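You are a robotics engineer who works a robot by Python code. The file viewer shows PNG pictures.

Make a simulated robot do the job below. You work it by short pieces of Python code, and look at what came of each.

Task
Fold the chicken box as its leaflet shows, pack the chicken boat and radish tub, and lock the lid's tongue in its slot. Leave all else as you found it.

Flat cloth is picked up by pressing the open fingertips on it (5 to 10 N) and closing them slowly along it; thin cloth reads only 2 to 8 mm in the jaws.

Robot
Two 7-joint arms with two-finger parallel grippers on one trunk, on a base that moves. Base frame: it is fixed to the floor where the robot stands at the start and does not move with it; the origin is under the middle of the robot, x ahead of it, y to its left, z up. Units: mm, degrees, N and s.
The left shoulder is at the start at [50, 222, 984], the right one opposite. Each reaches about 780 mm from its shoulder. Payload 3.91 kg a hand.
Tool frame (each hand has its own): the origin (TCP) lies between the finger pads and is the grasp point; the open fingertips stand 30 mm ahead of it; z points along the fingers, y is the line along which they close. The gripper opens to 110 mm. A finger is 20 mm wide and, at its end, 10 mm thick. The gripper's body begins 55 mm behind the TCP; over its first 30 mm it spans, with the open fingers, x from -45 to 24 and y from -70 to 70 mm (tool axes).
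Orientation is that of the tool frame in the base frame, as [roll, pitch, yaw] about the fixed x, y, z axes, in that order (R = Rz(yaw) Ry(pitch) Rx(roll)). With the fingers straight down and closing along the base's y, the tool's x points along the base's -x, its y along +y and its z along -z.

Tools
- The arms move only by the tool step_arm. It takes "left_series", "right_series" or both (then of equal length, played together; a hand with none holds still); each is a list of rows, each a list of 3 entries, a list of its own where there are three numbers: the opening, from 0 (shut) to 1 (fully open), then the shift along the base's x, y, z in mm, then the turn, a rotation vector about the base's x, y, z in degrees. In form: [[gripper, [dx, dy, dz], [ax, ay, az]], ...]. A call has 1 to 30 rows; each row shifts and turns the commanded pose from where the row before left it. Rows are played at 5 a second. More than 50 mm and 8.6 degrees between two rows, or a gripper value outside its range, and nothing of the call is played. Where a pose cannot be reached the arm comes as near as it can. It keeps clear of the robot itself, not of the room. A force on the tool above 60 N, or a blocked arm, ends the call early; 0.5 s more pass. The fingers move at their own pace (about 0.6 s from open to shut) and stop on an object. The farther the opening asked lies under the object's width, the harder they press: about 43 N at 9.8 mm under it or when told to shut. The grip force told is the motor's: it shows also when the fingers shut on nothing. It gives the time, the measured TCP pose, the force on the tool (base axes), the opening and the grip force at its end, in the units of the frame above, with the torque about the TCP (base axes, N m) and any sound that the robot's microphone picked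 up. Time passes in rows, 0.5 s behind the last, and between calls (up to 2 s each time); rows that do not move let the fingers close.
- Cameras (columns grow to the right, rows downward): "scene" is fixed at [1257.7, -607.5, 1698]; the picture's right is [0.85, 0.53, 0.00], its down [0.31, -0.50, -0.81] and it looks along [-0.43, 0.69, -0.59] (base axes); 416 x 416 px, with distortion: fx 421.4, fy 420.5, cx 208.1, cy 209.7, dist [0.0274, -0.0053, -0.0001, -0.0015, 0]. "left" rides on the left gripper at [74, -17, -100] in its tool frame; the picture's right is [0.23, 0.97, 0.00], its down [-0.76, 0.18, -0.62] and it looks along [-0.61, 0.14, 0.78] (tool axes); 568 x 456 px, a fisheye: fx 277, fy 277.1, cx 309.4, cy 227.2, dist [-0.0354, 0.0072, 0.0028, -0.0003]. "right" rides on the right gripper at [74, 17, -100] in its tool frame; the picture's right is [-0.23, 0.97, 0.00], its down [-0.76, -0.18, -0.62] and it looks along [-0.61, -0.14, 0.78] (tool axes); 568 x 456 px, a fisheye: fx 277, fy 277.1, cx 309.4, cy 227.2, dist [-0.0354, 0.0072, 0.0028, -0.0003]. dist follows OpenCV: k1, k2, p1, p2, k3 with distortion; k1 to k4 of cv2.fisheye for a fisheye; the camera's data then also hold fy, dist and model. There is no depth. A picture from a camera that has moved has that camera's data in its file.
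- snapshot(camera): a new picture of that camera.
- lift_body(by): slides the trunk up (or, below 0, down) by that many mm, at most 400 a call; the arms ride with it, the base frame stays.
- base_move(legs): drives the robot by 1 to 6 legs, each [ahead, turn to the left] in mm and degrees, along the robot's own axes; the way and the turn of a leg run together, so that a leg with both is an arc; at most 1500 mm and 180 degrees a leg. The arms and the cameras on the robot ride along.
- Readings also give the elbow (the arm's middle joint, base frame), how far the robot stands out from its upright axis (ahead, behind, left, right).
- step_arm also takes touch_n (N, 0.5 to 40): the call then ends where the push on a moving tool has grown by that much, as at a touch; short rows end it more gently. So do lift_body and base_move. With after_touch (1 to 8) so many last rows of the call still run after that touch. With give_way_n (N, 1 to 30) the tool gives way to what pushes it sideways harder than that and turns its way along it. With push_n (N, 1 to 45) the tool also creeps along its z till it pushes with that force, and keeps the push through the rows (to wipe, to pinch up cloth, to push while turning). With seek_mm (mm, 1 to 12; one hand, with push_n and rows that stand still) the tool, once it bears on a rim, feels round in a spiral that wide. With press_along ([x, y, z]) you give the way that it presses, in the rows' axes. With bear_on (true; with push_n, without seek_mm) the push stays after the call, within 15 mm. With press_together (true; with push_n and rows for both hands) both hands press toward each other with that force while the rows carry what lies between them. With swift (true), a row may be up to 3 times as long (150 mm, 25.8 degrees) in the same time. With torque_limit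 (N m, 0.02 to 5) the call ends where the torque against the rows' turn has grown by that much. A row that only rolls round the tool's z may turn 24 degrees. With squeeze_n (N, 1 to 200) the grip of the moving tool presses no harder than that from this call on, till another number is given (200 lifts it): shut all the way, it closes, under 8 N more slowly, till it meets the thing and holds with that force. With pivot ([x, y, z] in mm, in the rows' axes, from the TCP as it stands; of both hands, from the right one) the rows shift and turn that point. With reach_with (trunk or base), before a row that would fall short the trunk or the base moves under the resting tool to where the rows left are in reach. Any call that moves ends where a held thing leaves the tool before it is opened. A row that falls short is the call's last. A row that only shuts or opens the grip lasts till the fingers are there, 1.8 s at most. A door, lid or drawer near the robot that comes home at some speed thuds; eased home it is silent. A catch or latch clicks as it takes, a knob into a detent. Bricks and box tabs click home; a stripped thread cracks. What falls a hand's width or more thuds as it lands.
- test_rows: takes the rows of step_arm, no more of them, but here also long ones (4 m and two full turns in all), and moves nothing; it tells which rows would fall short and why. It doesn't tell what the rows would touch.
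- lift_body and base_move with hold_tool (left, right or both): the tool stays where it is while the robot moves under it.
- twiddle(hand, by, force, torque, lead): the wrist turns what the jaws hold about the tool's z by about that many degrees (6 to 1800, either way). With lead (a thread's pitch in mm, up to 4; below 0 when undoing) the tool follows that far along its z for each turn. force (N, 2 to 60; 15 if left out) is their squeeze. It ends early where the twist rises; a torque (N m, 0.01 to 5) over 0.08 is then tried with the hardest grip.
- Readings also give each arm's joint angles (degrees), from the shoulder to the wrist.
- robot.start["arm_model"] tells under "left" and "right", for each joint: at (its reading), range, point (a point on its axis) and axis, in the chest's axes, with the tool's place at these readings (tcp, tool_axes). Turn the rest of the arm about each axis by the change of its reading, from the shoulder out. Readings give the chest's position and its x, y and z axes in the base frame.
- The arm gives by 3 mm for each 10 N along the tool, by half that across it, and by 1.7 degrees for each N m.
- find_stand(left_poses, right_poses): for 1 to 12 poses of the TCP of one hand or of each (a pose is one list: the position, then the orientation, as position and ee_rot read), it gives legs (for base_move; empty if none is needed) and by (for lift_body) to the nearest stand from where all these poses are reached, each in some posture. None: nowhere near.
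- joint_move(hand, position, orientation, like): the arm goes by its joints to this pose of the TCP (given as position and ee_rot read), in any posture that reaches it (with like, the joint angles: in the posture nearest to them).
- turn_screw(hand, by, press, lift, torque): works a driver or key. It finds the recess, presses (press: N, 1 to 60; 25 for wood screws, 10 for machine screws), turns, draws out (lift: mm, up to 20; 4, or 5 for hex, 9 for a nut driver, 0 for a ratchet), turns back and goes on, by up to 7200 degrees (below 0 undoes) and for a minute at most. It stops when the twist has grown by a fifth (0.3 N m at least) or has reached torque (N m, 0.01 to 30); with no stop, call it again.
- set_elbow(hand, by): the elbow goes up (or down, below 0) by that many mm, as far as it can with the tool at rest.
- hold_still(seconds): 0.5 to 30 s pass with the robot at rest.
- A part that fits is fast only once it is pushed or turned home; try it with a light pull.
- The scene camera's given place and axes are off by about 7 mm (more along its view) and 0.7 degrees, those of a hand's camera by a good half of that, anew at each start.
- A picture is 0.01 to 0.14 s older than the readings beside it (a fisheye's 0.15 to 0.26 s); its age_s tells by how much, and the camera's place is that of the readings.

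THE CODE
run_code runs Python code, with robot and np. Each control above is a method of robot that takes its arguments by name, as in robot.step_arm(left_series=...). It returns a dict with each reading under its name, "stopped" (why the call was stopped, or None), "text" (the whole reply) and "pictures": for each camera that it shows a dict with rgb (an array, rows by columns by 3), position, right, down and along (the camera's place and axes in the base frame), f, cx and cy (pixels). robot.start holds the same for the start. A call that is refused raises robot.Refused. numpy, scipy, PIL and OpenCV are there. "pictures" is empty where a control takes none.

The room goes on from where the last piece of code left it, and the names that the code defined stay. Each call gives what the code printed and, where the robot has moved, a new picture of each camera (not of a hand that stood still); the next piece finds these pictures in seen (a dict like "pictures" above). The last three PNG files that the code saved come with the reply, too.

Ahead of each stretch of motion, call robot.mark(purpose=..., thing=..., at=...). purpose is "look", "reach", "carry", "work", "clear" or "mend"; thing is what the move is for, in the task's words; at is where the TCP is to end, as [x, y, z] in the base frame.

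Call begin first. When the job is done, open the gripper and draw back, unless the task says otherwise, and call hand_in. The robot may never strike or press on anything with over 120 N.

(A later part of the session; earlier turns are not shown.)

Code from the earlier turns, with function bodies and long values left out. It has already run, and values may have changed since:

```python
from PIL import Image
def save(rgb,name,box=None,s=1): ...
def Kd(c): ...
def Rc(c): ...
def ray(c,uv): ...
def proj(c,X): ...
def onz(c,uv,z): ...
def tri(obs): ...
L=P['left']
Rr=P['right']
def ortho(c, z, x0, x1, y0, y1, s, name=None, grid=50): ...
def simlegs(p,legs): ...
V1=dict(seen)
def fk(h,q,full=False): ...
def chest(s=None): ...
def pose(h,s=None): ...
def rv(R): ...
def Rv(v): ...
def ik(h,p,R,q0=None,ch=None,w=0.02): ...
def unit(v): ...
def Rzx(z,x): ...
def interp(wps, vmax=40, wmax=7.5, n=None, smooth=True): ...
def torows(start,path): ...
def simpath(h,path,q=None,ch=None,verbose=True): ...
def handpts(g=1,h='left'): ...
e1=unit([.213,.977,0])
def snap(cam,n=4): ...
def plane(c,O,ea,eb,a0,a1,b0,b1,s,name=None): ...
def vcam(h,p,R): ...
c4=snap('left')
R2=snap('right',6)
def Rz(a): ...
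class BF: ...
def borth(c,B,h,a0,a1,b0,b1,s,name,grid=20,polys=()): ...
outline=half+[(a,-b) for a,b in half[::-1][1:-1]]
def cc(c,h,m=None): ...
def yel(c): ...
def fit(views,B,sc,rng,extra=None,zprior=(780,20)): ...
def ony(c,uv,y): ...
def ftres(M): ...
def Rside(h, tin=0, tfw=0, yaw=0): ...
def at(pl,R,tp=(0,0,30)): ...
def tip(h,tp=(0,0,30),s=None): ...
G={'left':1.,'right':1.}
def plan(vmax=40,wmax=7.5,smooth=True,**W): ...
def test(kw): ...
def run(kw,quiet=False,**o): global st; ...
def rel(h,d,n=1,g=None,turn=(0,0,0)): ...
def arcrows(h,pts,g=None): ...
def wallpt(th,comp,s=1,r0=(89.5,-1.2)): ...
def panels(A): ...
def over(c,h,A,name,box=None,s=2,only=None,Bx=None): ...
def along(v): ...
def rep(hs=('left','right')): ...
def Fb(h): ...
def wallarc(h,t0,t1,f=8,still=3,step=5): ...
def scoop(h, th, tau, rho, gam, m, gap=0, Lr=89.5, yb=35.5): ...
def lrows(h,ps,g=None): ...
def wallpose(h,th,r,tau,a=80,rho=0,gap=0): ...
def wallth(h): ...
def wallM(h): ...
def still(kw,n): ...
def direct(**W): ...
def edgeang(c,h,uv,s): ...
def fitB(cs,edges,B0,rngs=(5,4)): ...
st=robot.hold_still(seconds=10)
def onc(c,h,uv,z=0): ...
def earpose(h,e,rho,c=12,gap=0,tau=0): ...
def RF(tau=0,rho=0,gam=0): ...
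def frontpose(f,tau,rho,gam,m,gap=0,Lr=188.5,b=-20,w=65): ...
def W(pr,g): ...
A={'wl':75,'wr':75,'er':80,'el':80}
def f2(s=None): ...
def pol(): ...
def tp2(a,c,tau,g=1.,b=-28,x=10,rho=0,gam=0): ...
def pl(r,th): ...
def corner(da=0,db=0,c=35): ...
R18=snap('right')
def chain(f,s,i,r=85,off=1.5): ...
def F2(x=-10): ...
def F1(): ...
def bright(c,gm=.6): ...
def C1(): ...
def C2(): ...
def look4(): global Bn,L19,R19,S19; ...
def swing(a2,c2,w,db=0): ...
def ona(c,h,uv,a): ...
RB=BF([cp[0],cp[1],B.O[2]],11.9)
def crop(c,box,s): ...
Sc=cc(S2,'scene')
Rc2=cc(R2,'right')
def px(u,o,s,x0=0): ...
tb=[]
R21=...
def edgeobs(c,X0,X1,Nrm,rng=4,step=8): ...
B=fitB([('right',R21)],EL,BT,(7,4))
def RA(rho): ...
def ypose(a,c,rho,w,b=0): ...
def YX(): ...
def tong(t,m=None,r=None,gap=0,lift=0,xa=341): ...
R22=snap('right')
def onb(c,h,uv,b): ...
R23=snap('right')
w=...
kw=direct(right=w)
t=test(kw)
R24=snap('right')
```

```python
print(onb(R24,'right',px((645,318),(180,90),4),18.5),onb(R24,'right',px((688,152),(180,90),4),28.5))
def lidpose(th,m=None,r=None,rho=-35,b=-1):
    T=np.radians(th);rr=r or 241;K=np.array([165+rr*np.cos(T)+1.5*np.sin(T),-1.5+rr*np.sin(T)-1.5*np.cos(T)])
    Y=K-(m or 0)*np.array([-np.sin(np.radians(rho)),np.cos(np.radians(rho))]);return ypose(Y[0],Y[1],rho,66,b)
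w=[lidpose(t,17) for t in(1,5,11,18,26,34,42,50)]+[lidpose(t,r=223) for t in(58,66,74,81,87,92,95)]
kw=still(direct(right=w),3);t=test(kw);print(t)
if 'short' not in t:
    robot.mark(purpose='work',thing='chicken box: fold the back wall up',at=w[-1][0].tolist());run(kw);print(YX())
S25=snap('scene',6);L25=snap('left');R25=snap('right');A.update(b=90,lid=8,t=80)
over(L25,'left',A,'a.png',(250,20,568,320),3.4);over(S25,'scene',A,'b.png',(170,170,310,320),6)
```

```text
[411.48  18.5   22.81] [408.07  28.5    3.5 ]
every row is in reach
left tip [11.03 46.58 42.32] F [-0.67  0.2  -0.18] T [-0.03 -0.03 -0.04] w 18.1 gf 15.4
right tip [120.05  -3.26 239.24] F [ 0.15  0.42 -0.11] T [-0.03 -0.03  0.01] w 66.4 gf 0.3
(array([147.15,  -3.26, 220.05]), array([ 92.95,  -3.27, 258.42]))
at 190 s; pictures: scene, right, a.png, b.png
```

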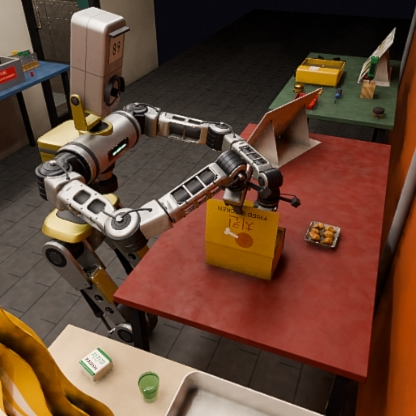

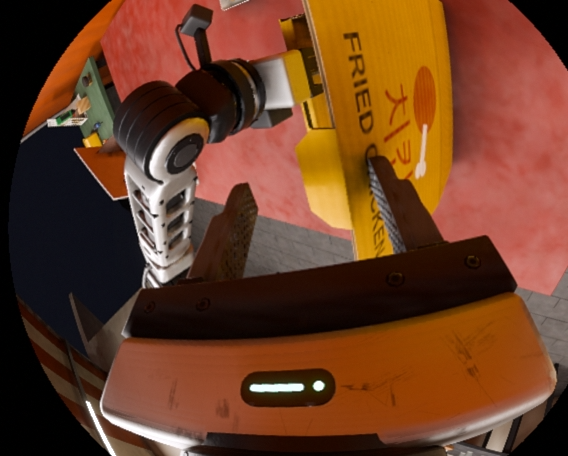

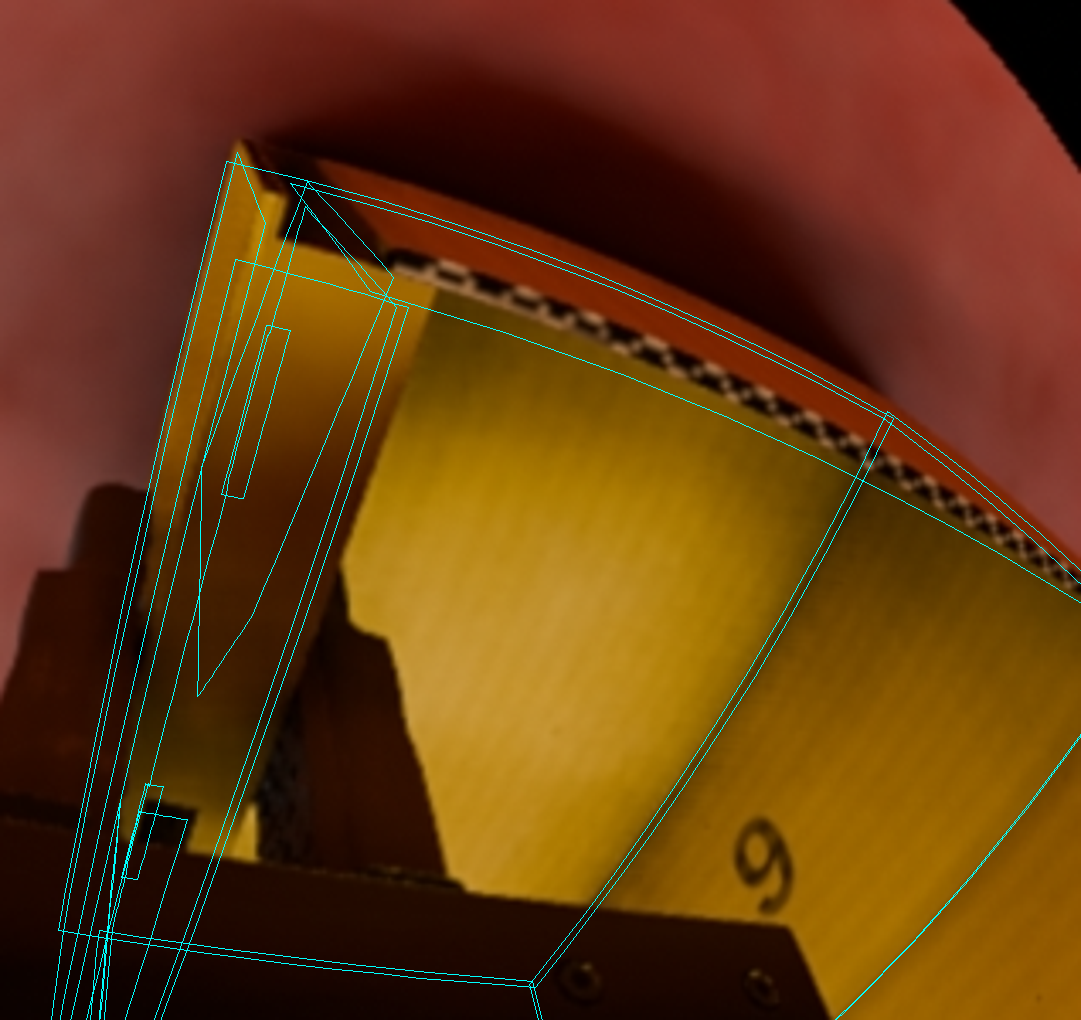

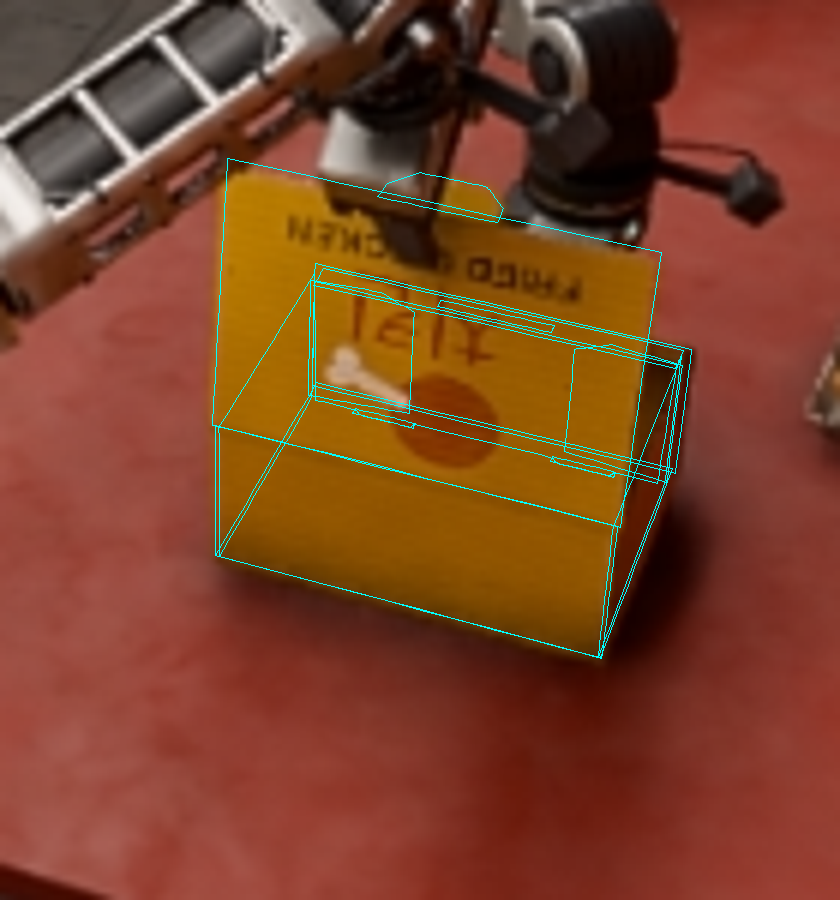

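```python
w=[lidpose(t,r=223) for t in(90,82,73,64,57)]+[lidpose(51,15),lidpose(46,8),lidpose(42,-10),lidpose(40,-40,rho=-28),lidpose(37,-60,rho=-20)]
kw=direct(right=w)
robot.mark(purpose='clear',thing='chicken box: lid',at=w[-1][0].tolist());run(kw);print(YX(),st['right_joint angles'],st['left_joint angles'])
S26=snap('scene',6);L26=snap('left');R26=snap('right');A.update(b=48,lid=0,t=80)
over(R26,'right',A,'a.png',None,2);over(S26,'scene',A,'b.png',(0,170,330,416),4);over(R2,'right',None,'c.png',(0,40,200,340),4)
```

```text
left tip [11.15 46.66 42.42] F [-0.02  0.41  0.1 ] T [-0.06  0.04  0.01] w 18.1 gf 15.7
right tip [349.57   0.04 212.  ] F [-0.27 -0.35 -0.1 ] T [0.02 0.03 0.02] w 66.3 gf 0.0
(array([380.76,  -0.03, 200.77]), array([318.38,   0.12, 223.23])) [84.2, 46.4, -63.3, 78.6, 98.3, -100.3, -144.8] [80.9, 15.3, -86.7, 57.7, 82.0, -86.2, -138.4]
at 192 s; pictures: scene, right, a.png, b.png, c.png
```

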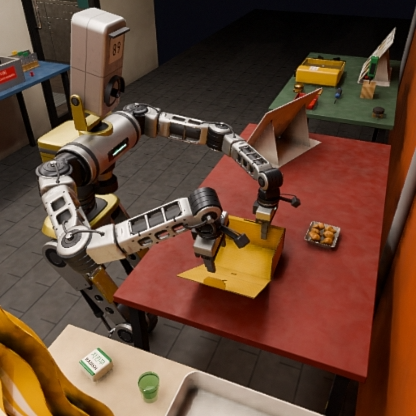

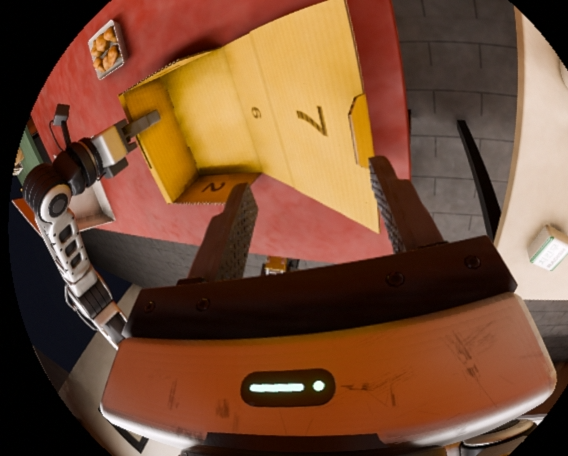

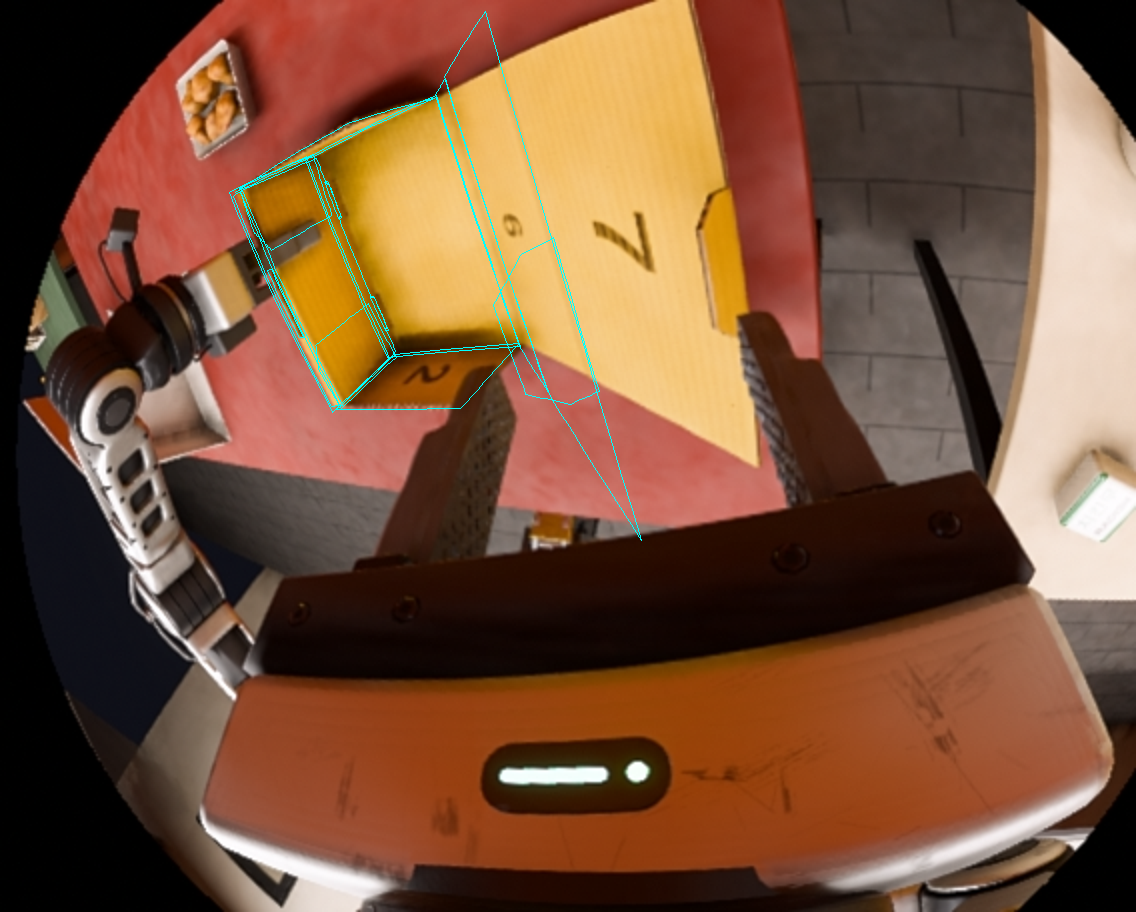

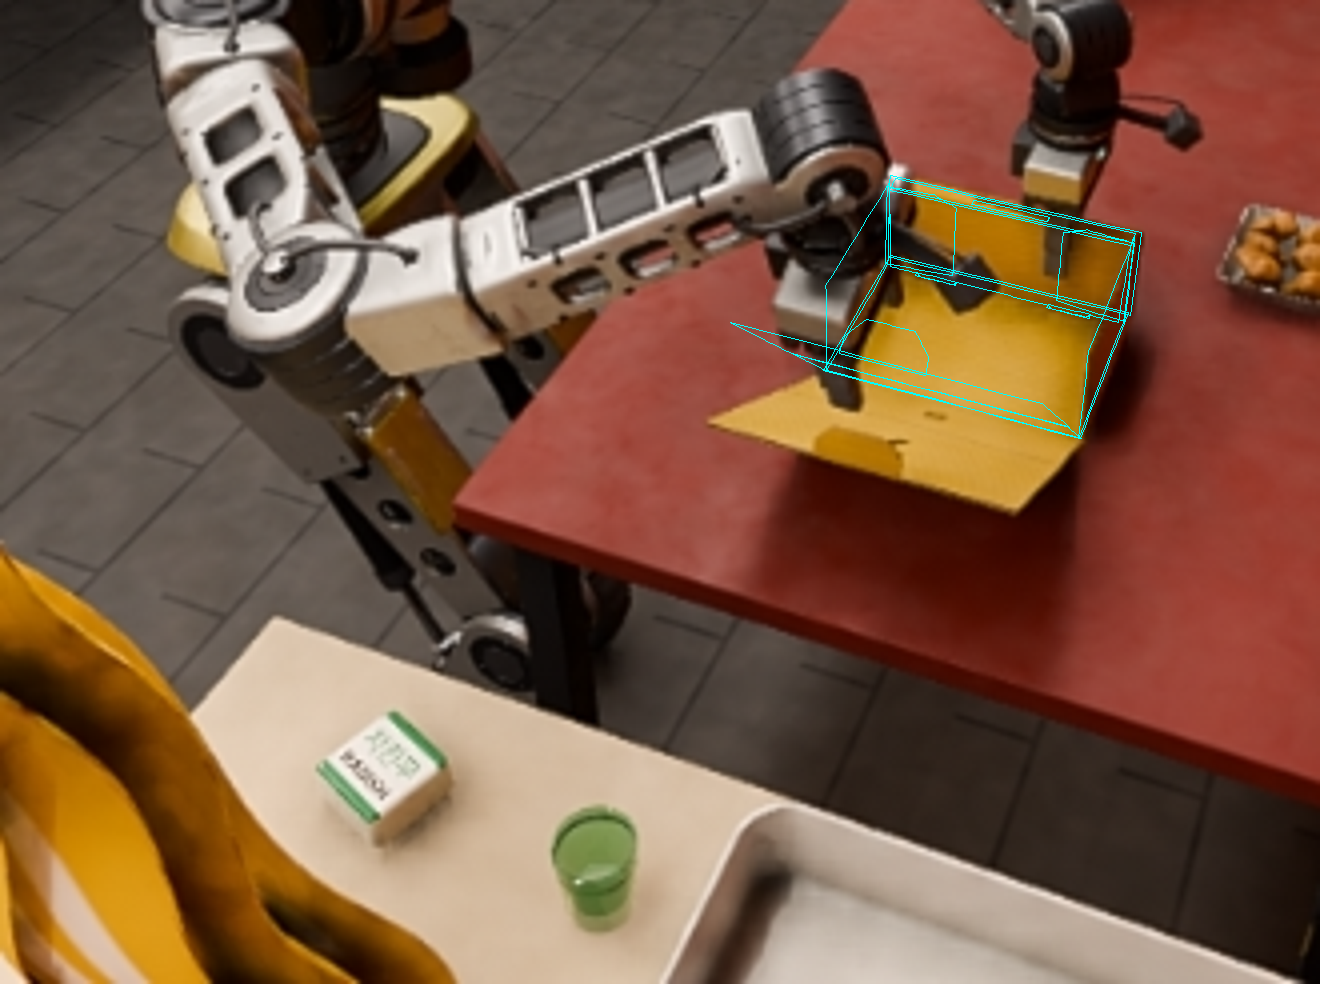

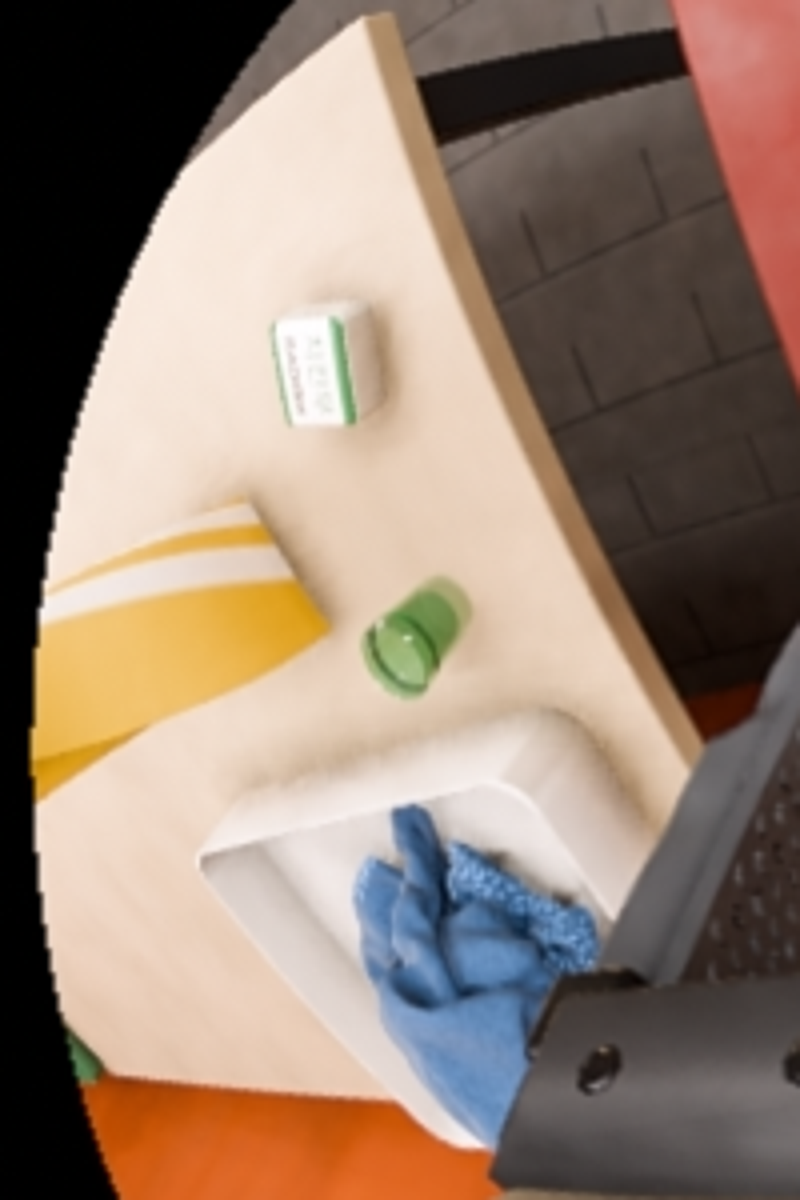

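```python
print(onz(Rc2,[px((247,497),(0,40),4),px((330,630),(0,40),4)],790))
for u in[(45,592),(130,738),(38,800),(38,760)]:
    for z in(950,1050,1100): print(u,onz(Rc2,px(u,(0,40),4),z))
for u in[(0,310),(45,345),(65,385),(110,410)]:
    for z in(850,950,1050,1150): print('s',u,onz(Sc,u,z))
print(onb(R26,'right',(757/2,466/2),-108),onb(R26,'right',(727/2,188/2),29),onb(R26,'right',(701/2,226/2),19))
I=Image.new('RGB',(1500,900));I.paste(crop(V1['right'],(0,120,110,300),5),(0,0));I.paste(crop(Rr,(60,400,230,456),5),(560,0));I.paste(crop(R21,(500,150,568,300),4),(560,290));I.paste(crop(L,(0,200,70,340),4),(900,290));I.save('a.png')
```

```text
[[ 771.19 -380.71  790.  ]
 [ 868.74 -350.93  790.  ]]
(45, 592) [ 734.94 -379.73  950.  ]
(45, 592) [ 695.09 -164.03 1050.  ]
(45, 592) [ 675.16  -56.18 1100.  ]
(130, 738) [ 825.95 -365.91  950.  ]
(130, 738) [ 752.51 -155.31 1050.  ]
(130, 738) [ 715.79  -50.01 1100.  ]
(38, 800) [ 871.06 -560.99  950.  ]
(38, 800) [ 780.98 -278.41 1050.  ]
(38, 800) [ 735.94 -137.11 1100.  ]
(38, 760) [ 838.89 -517.31  950.  ]
(38, 760) [ 760.68 -250.84 1050.  ]
(38, 760) [ 721.57 -117.61 1100.  ]
s (0, 310) [ 397.31 -272.61  850.  ]
s (0, 310) [ 497.97 -312.6   950.  ]
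s (0, 310) [ 598.62 -352.59 1050.  ]
s (0, 310) [ 699.28 -392.58 1150.  ]
s (45, 345) [ 583.91 -283.79  850.  ]
s (45, 345) [ 662.82 -322.48  950.  ]
s (45, 345) [ 741.73 -361.17 1050.  ]
s (45, 345) [ 820.64 -399.86 1150.  ]
s (65, 385) [ 705.47 -330.76  850.  ]
s (65, 385) [ 770.22 -363.97  950.  ]
s (65, 385) [ 834.96 -397.19 1050.  ]
s (65, 385) [ 899.7 -430.4 1150. ]
s (110, 410) [ 829.   -320.11  850.  ]
s (110, 410) [ 879.35 -354.57  950.  ]
s (110, 410) [ 929.69 -389.02 1050.  ]
s (110, 410) [ 980.04 -423.48 1150.  ]
[ 366.28 -108.    127.82] [369.72  29.   134.26] [361.16  19.   147.99]
at 192 s; pictures: a.png
```

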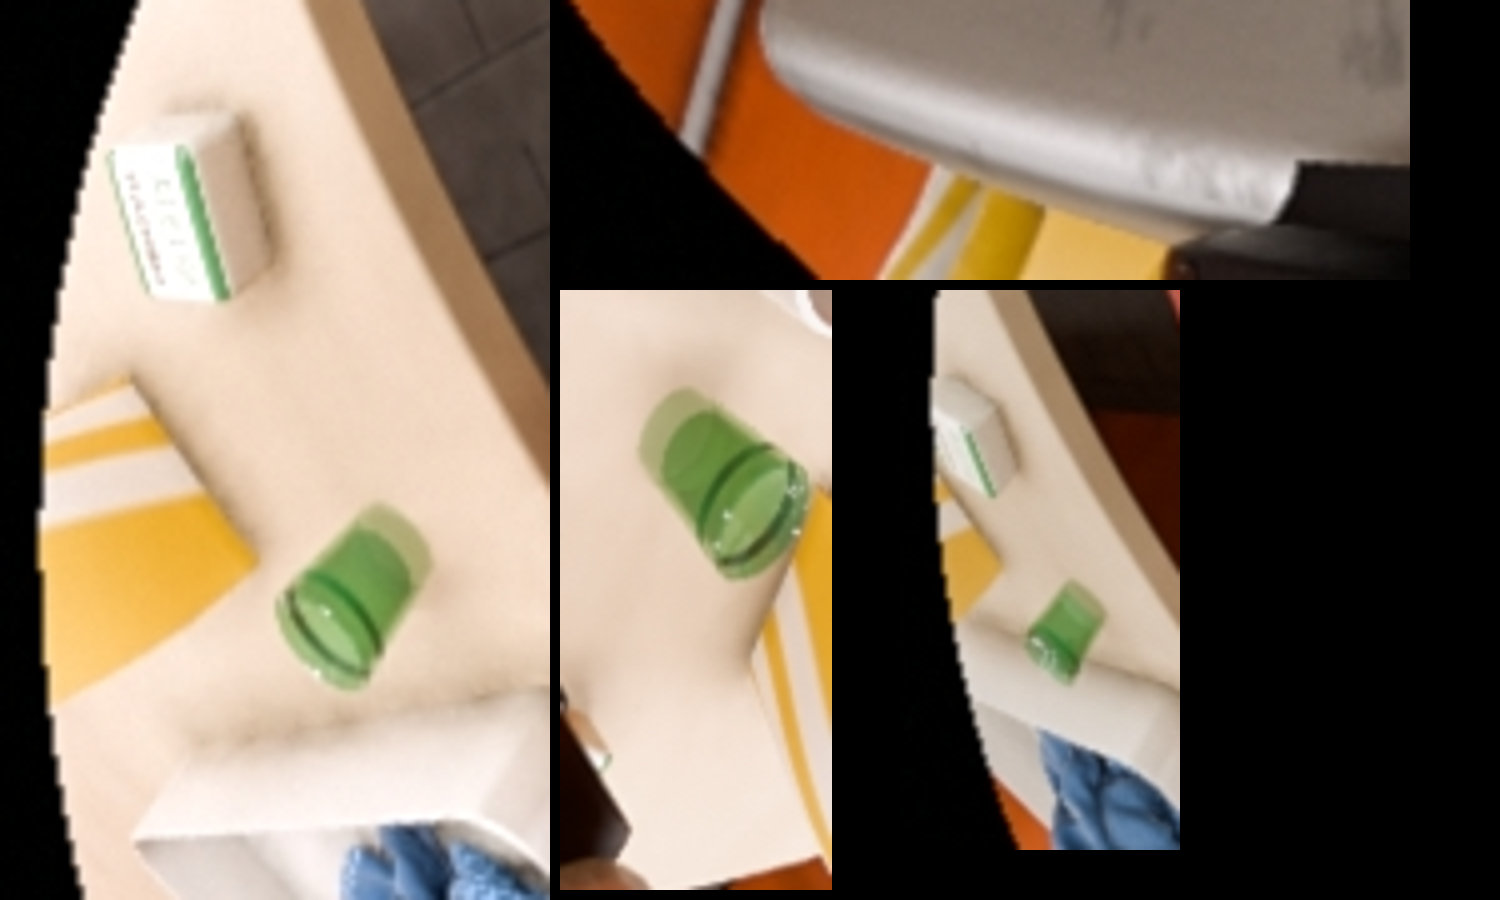

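```python
TUB=np.mean(tb,0);ytub=-9.9
def Rdown(yaw): return Rz(yaw)@Rzx([0,0,-1],[1,0,0])
Rt=Rdown(ytub);Rbo=Rdown(97.3);BOAT=np.array([980.5,553.5,801])
RL=pose('left')[1];tl=tip('left')
robot.mark(purpose='clear',thing='chicken box',at=at(tl+[0,0,70],RL).tolist())
run(rel('left',[0,0,0],1,g=.35),quiet=True)
kw,paths=plan(vmax=30,wmax=8,left=[(at(tl+[0,0,62],RL),RL,.4),(RB.w([575,150,150]),Rdown(45),.7),(RB.w([612,215,95]),Rbo,1)],
   right=[(RB.w([400,-400,215]),Rdown(0),.75),([TUB[0],TUB[1],TUB[2]+30+35],Rt,.75)])
t=test(kw);print(t,simpath('right',paths['right'],verbose=False)[-1])
if 'short' not in t:
    robot.mark(purpose='reach',thing='radish tub',at=[TUB[0],TUB[1],832]);run(kw);print(st['right_position'],st['right_elbow'])
R27=snap('right');S27=snap('scene',6)
borth(cc(R27,'right'),BF(TUB,ytub),0,-70,70,-70,70,6,'a.png',10)
```

```text
every row is in reach (array([  62.96,  100.51,  -73.3 ,  106.68,   91.75,  -79.12, -151.47]), np.float64(0.000448655514889254), np.float64(0.0))
left tip [-102.06   92.88   67.32] F [ 0.37 -0.18  0.4 ] T [ 0.02 -0.    0.  ] w 109.9 gf 0.0
right tip [ 619.66 -205.38   77.72] F [-0.08 -0.39  0.2 ] T [-0.02 -0.02  0.01] w 82.4 gf 0.1
[702.5, -240.1, 891.1] [427.7, -313.1, 1131.3]
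at 196 s; pictures: scene, right, left, a.png
```

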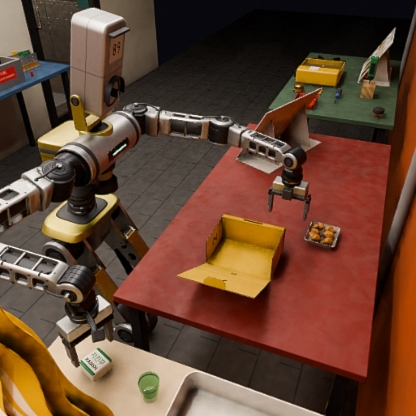

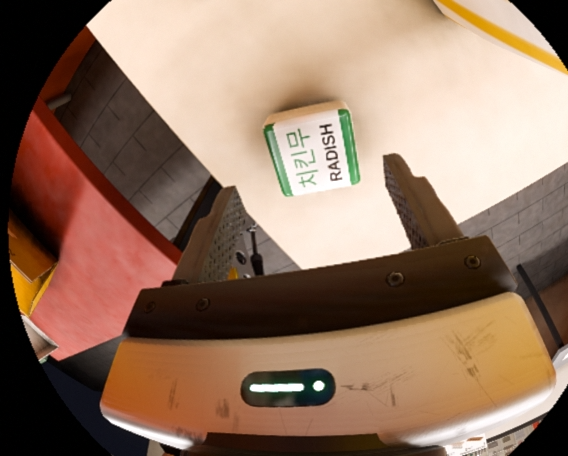

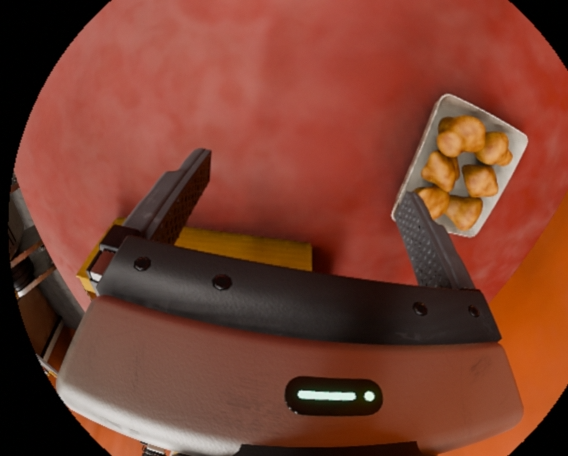

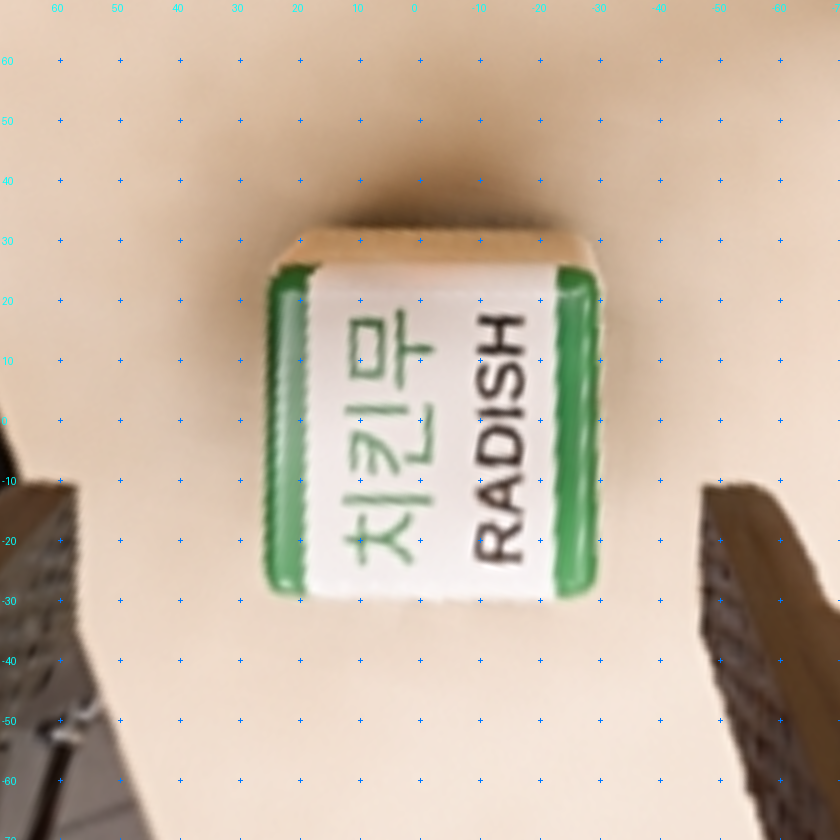

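```python
pt=BF(TUB,ytub).w([-2,-2,0])
kw,_=plan(vmax=18,right=[([pt[0],pt[1],862],Rt,.72),([pt[0],pt[1],834],Rt,.68)]);run(kw,touch_n=6,quiet=True)
run(rel('right',[0,0,0],1,g=0),squeeze_n=12);print(st['right_position']);ztub=st['right_position'][2]
if 48<st['right_grip_width']<62:
    Rb=RA(0)
    kw,_=plan(vmax=32,right=[([pt[0],pt[1]+3,880],Rt,0),(RB.w([305,-440,190]),Rdown(-3),0),(RB.w([310,-290,250]),Rb,0),(RB.w([325,-170,255]),Rb,0)])
    t=test(kw);print(t)
    if 'short' not in t:
        robot.mark(purpose='carry',thing='radish tub',at=RB.w([325,-170,255]).tolist());run(still(kw,3))
```

```text
left tip [-101.75   92.62   67.52] F [-0.   -0.27  0.12] T [ 0.04 -0.02 -0.02] w 109.9 gf 0.0
right tip [ 621.2  -206.9    20.32] F [ 0.04 -0.1   0.04] T [-0.01 -0.03 -0.02] w 57.8 gf 11.9
[701.3, -241.9, 833.7]
every row is in reach
left tip [-101.83   92.74   67.42] F [-0.22  0.32 -0.3 ] T [-0.01 -0.01  0.  ] w 109.9 gf 0.0
right tip [ 286.05 -189.01  226.72] F [-1.03 -0.02  0.13] T [ 0.01  0.02 -0.01] w 46.4 gf 0.1
  >> ['heard: thud', 'stopped in row 16 (right hand): the held thing left the tool; the commanded pose is now the measured one']
at 204 s; pictures: scene, right
```

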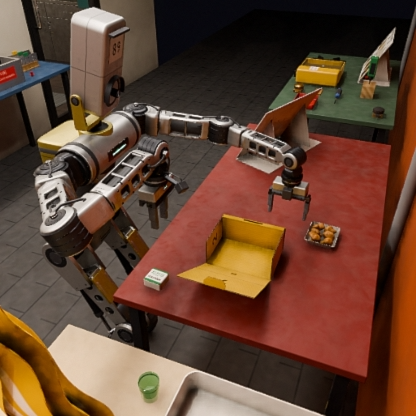

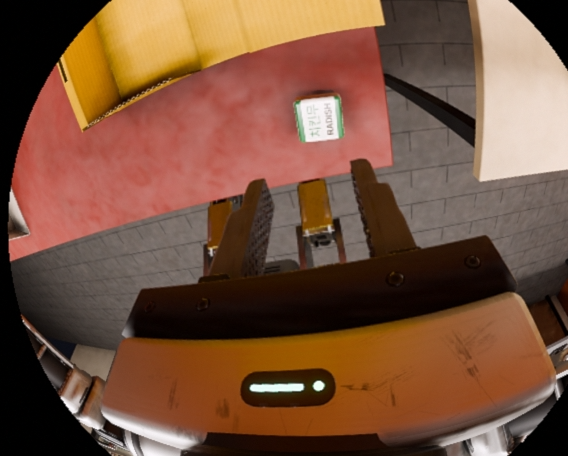

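```python
R28=snap('right',6);S28=snap('scene',8);G['right']=st['right_grip_width']/110
I=Image.new('RGB',(1500,800));I.paste(crop(S28,(135,258,177,300),17),(0,0));I.paste(crop(R28,(283,82,353,152),11),(720,0));I.save('a.png')
I=Image.new('RGB',(1500,800));I.paste(crop(R26,(515,210,568,280),11),(0,0));I.paste(crop(R18,(515,225,568,285),12),(720,0));I.save('b.png')
print(st['text'])
```

```text
clock: 203.7
left_position: [855.1, 525.6, 880.8]
left_ee_rot: [-180.0, 0.2, 97.4]
left_force: [-0.5, -0.7, 0.1]
left_mean force: [0.27, 0.28, -0.3]
left_torque: [-0.01, 0.01, 0.0]
left_grip_width: 109.9
left_gripper_force: 0.0
left_joint angles: [83.4, 19.0, -84.0, 40.4, 83.0, -87.7, -73.3]
left_elbow: [568.1, 552.4, 1084.3]
right_position: [653.6, 90.5, 1040.1]
right_ee_rot: [179.7, -0.4, 11.1]
right_force: [0.1, 0.1, -0.6]
right_mean force: [-0.22, 1.01, 0.13]
right_torque: [0.02, -0.01, -0.01]
right_grip_width: 46.4
right_gripper_force: 0.1
right_joint angles: [100.1, 50.2, -75.6, 126.3, 108.3, -103.8, -100.2]
right_elbow: [639.5, -186.3, 1155.7]
right joints allow a turn about the tool's z of: [280.0, -70.0]
trunk travel left (down, up): [-356.0, 127.0]
robot x, y, heading: [298.5, 187.5, 11.9]
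stands out: [682.0, 293.0, 361.0, 503.0]
chest position: [301.6, 189.3, 1113.1]
chest axes: [[0.9785, 0.2061, 0.0], [-0.2061, 0.9785, -0.0002], [0.0, 0.0002, 1.0]]
heard: thud
stopped in row 16 (right hand): the held thing left the tool; the commanded pose is now the measured one
at 206 s; pictures: a.png, b.png
```

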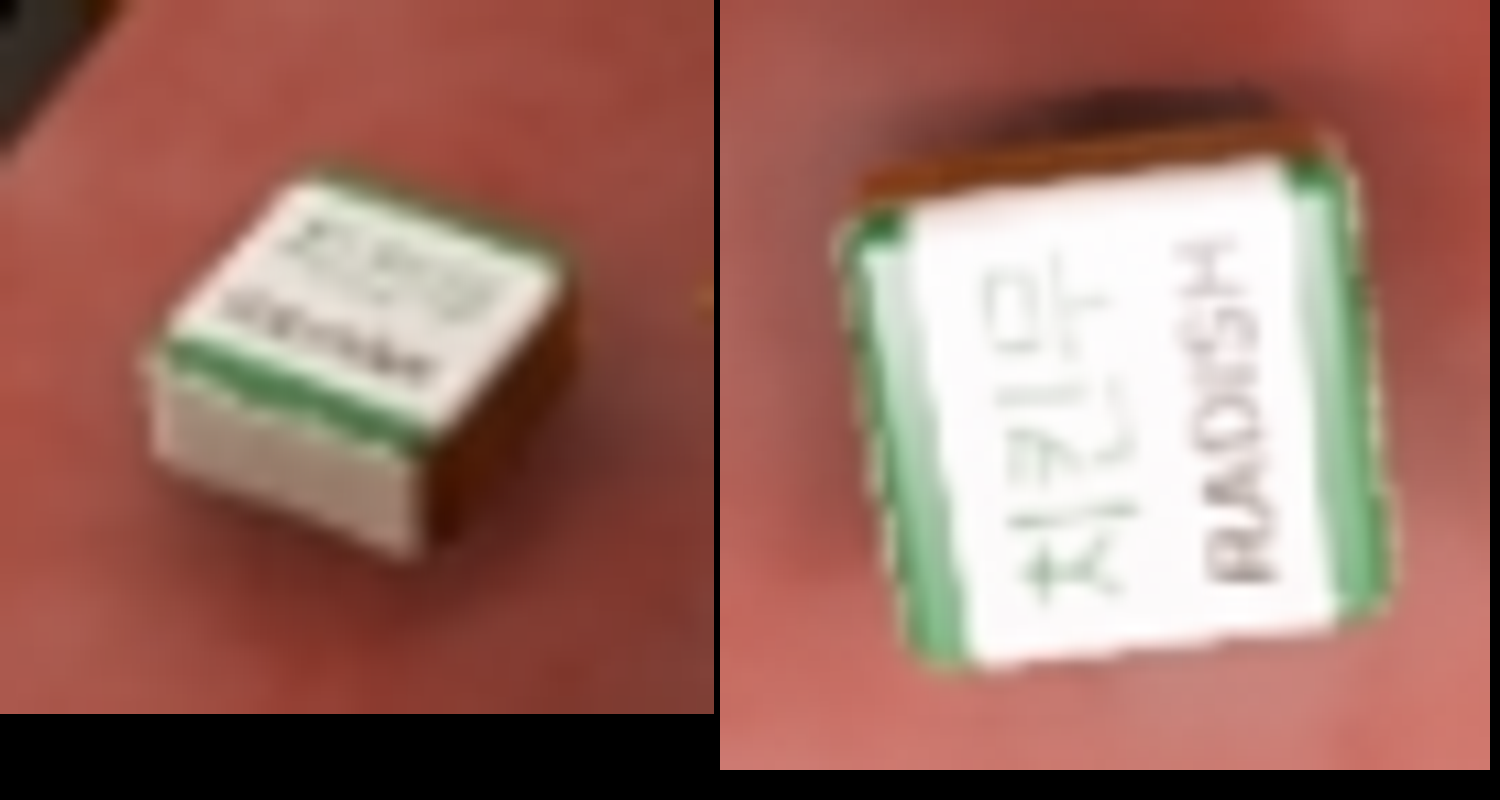

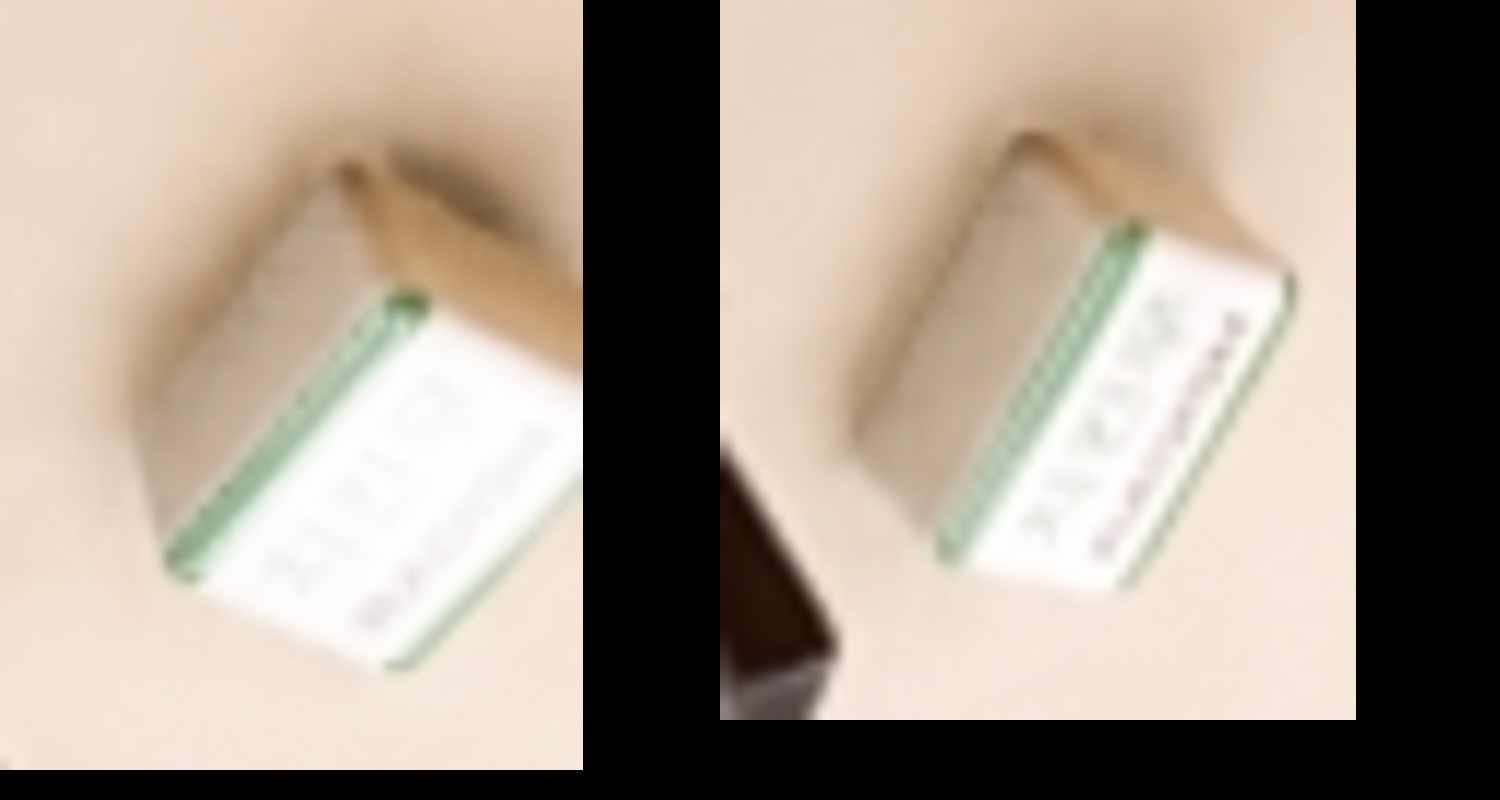

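```python
tb=[]
for us,ur in[((310,160),(925,675)),((578,258),(838,218)),((425,458),(1345,142)),((145,360),(1395,612))]:
    X,e=tri([(cc(S28,'scene'),px(us,(135,258),17)),(cc(R28,'right'),px(ur,(283,82),11,720))]);tb.append(X);print('tub',X,RB.l(X),e)
TUB=np.mean(tb,0)
L28=snap('left');borth(cc(L28,'left'),BF(BOAT,7.3),0,-75,75,-80,80,5,'a.png',10)
robot.mark(purpose='reach',thing='chicken boat',at=[BOAT[0],BOAT[1],814])
st=robot.base_move(legs=[[126,0]],touch_n=10);rep();print(st['robot x, y, heading'],st['left_position'],st['left_joint angles'])
L29=snap('left');L29=snap('left');borth(cc(L29,'left'),BF(BOAT,7.3),0,-75,75,-80,80,5,'b.png',10)
```

```text
tub [599.92 101.92 808.11] [ 274.48 -147.14   24.73] [0.2, 0.2]
tub [655.18 109.11 806.27] [ 330.03 -151.5    22.89] [0.1, 0.1]
tub [663.38  53.86 807.86] [ 326.66 -207.25   24.48] [0.5, 0.5]
tub [606.3   47.41 806.6 ] [ 269.48 -201.79   23.22] [0.3, 0.3]
left tip [-101.64  119.     66.02] F [ 0.74  0.16 -0.1 ] T [-0.    0.03 -0.01] w 109.9 gf 0.1
right tip [ 284.9  -162.28  225.62] F [ 0.02  0.1  -0.2 ] T [ 0.    0.   -0.01] w 0.1 gf 24.7
  >> ['stops so far: 1', "stopped in leg 1: the robot was blocked (the scanner: something stands in the base's way); the commanded pose is now the measured one"]
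[325.0, 195.7, 12.0] [880.9, 530.5, 879.4] [83.4, 19.0, -84.0, 40.4, 83.0, -87.7, -73.3]
at 209 s; pictures: scene, right, left, a.png, b.png
```

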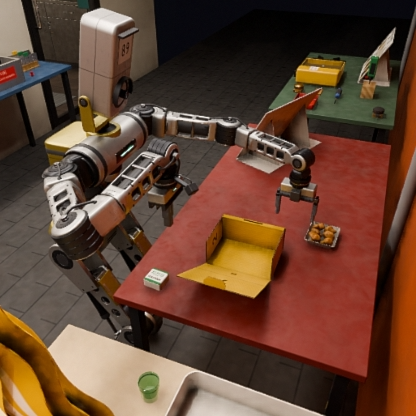

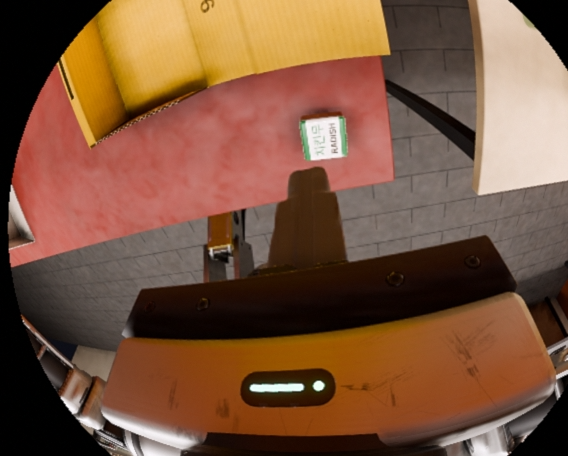

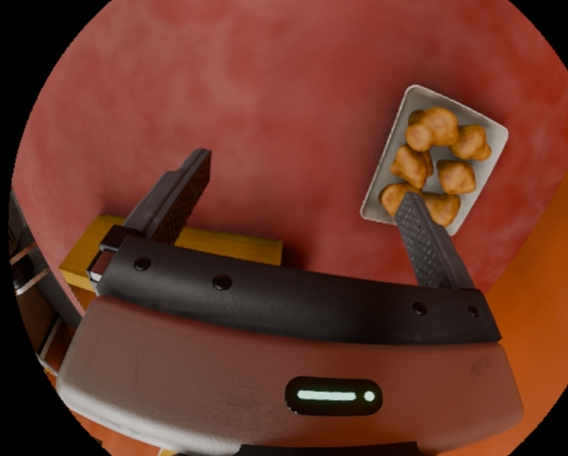

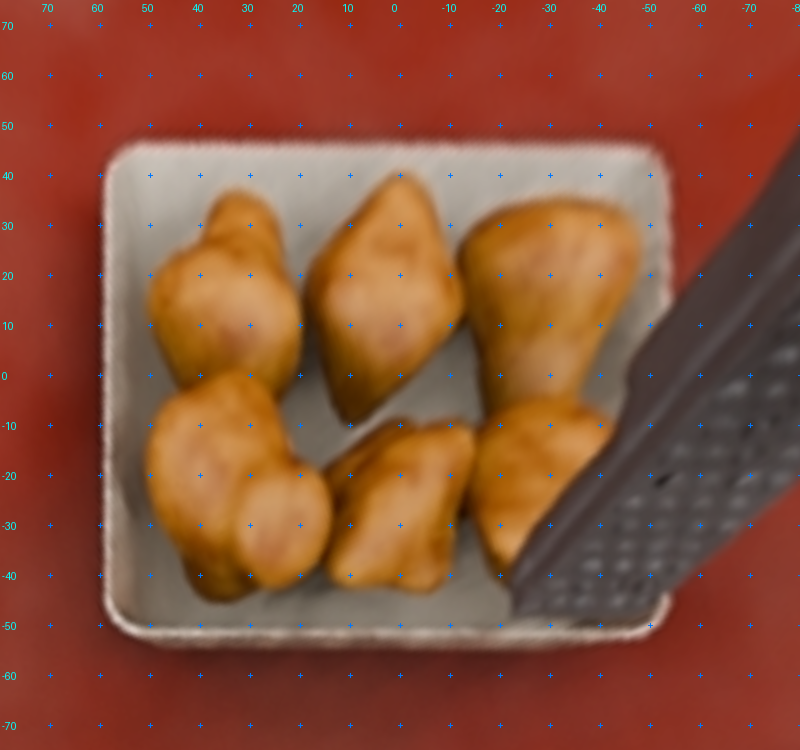

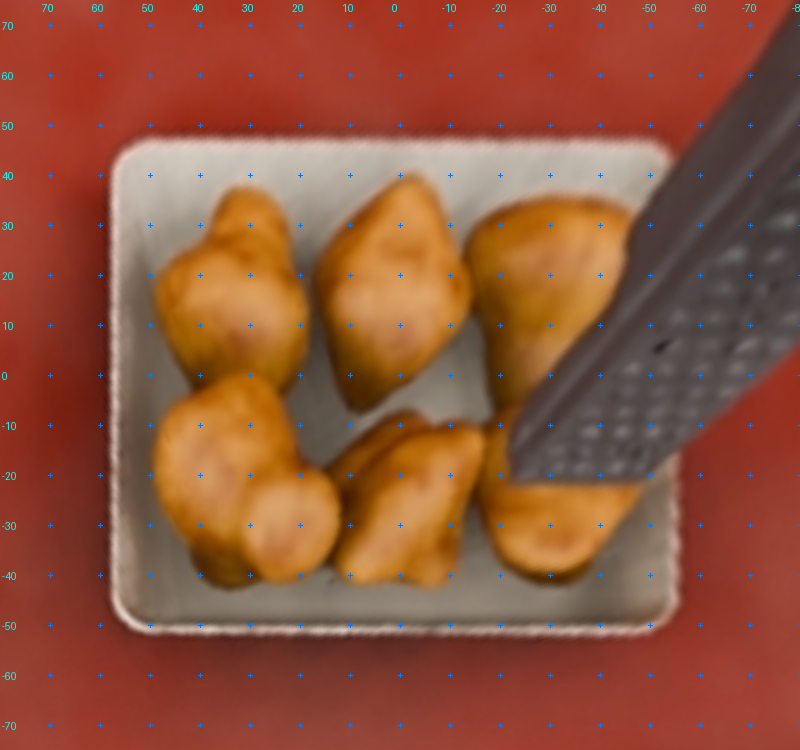

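```python
Xt,e=tri([(Sc,(800/3-.3,338/3-.3)),(cc(c4,'left'),(362,277))]);Xb,e2_=tri([(Sc,(711/3-.3,476/3-.3)),(cc(c4,'left'),(149,117))]);print(Xt,e,Xb,e2_)
p0=np.array(st['robot x, y, heading']);legs=[[-100,0],[15,24],[160,0],[45,-34]]
def sweep(p0,legs):
    out=[];p=p0
    for a,t in legs:
        for k in range(10): p=simlegs(p,[[a/10,t/10]]);out.append(p)
    return out
F0=BF([p0[0],p0[1],0],p0[2]);p,R=pose('left');hp=F0.l(np.r_[handpts()@R.T+p,np.linspace(st['left_elbow'],p+[0,0,190],6)])
board=np.array([Xb+(Xt-Xb)*u+e1*v for u in np.linspace(0,1,15) for v in np.linspace(0,400,15)])
legc=RB.w([217,-208,0])[:2];edge_x=lambda X:RB.l(X)[:,0]-213
for q in sweep(p0,legs)[4::5]:
    F=BF([q[0],q[1],0],q[2]);X=F.w(hp)
    print(q,'board',round(np.linalg.norm(X[:,None]-board,axis=2).min()),'leg',round(np.linalg.norm(q[:2]-legc)),F.l([*legc,0])[:2],'thigh',edge_x(F.w([[60,150,0],[60,-150,0],[30,215,0],[30,-215,0]])).max().round(),'tcp in box',B.l(F.w(F0.l(p)))[:2])
print(robot.find_stand(left_poses=[[[BOAT[0],BOAT[1],814],[180,0,97.3]]] if False else [[BOAT[0],BOAT[1],814,180,0,97.3]])['text'])
```

```text
[ 591.78  868.   1042.32] [2.2, 2.2] [449.5  898.47 779.77] [0.9, 0.9]
[276.09 185.3   12.  ] board 329 leg 320 [ 241.83 -209.65] thigh -178.0 tcp in box [-101.02   69.01]
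[227.19 174.91  12.  ] board 313 leg 359 [ 291.83 -209.65] thigh -228.0 tcp in box [-100.3    19.02]
[234.31 177.22  24.  ] board 180 leg 354 [ 234.42 -264.96] thigh -191.0 tcp in box [-223.23  -32.78]
[240.79 180.97  36.  ] board 81 leg 349 [ 166.76 -307.13] thigh -158.0 tcp in box [-332.72 -109.02]
[305.51 227.99  36.  ] board 51 leg 319 [  86.76 -307.13] thigh -85.0 tcp in box [-366.31  -36.41]
[370.23 275.01  36.  ] board 86 leg 307 [   6.76 -307.13] thigh -12.0 tcp in box [-399.91   36.19]
[390.12 285.36  19.  ] board 199 leg 304 [  74.09 -295.04] thigh -28.0 tcp in box [-249.82  168.81]
[412.16 289.45   2.  ] board 311 leg 296 [ 134.94 -263.8 ] thigh 1.0 tcp in box [-67.52 251.74]
legs: [[0.0, -90.0], [-225.0, 0.0]]
by: -100.0
at 209 s; pictures: scene
```

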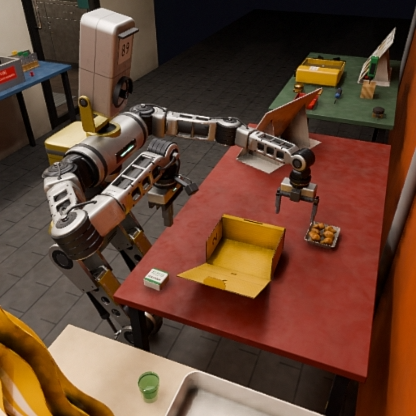

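```python
import inspect
G['right']=0
cs=snap('scene');cl=snap('left');cr=snap('right')
Image.fromarray(cs['rgb']).resize((1040,1040),Image.BICUBIC).save('s.png')
Image.fromarray(cl['rgb']).resize((1136,912),Image.BICUBIC).save('l.png')
Image.fromarray(cr['rgb']).resize((1136,912),Image.BICUBIC).save('r.png')
print(vars(B)); print(vars(RB))
```

```text
{'O': array([783.85, 407.63, 783.38]), 'psi': np.float64(-78.83092798024579), 'R': array([[ 0.19,  0.98,  0.  ],
       [-0.98,  0.19,  0.  ],
       [ 0.  ,  0.  ,  1.  ]])}
{'O': array([301.  , 189.3 , 783.38]), 'psi': 11.9, 'R': array([[ 0.98, -0.21,  0.  ],
       [ 0.21,  0.98,  0.  ],
       [ 0.  ,  0.  ,  1.  ]])}
at 209 s; pictures: s.png, l.png, r.png
```

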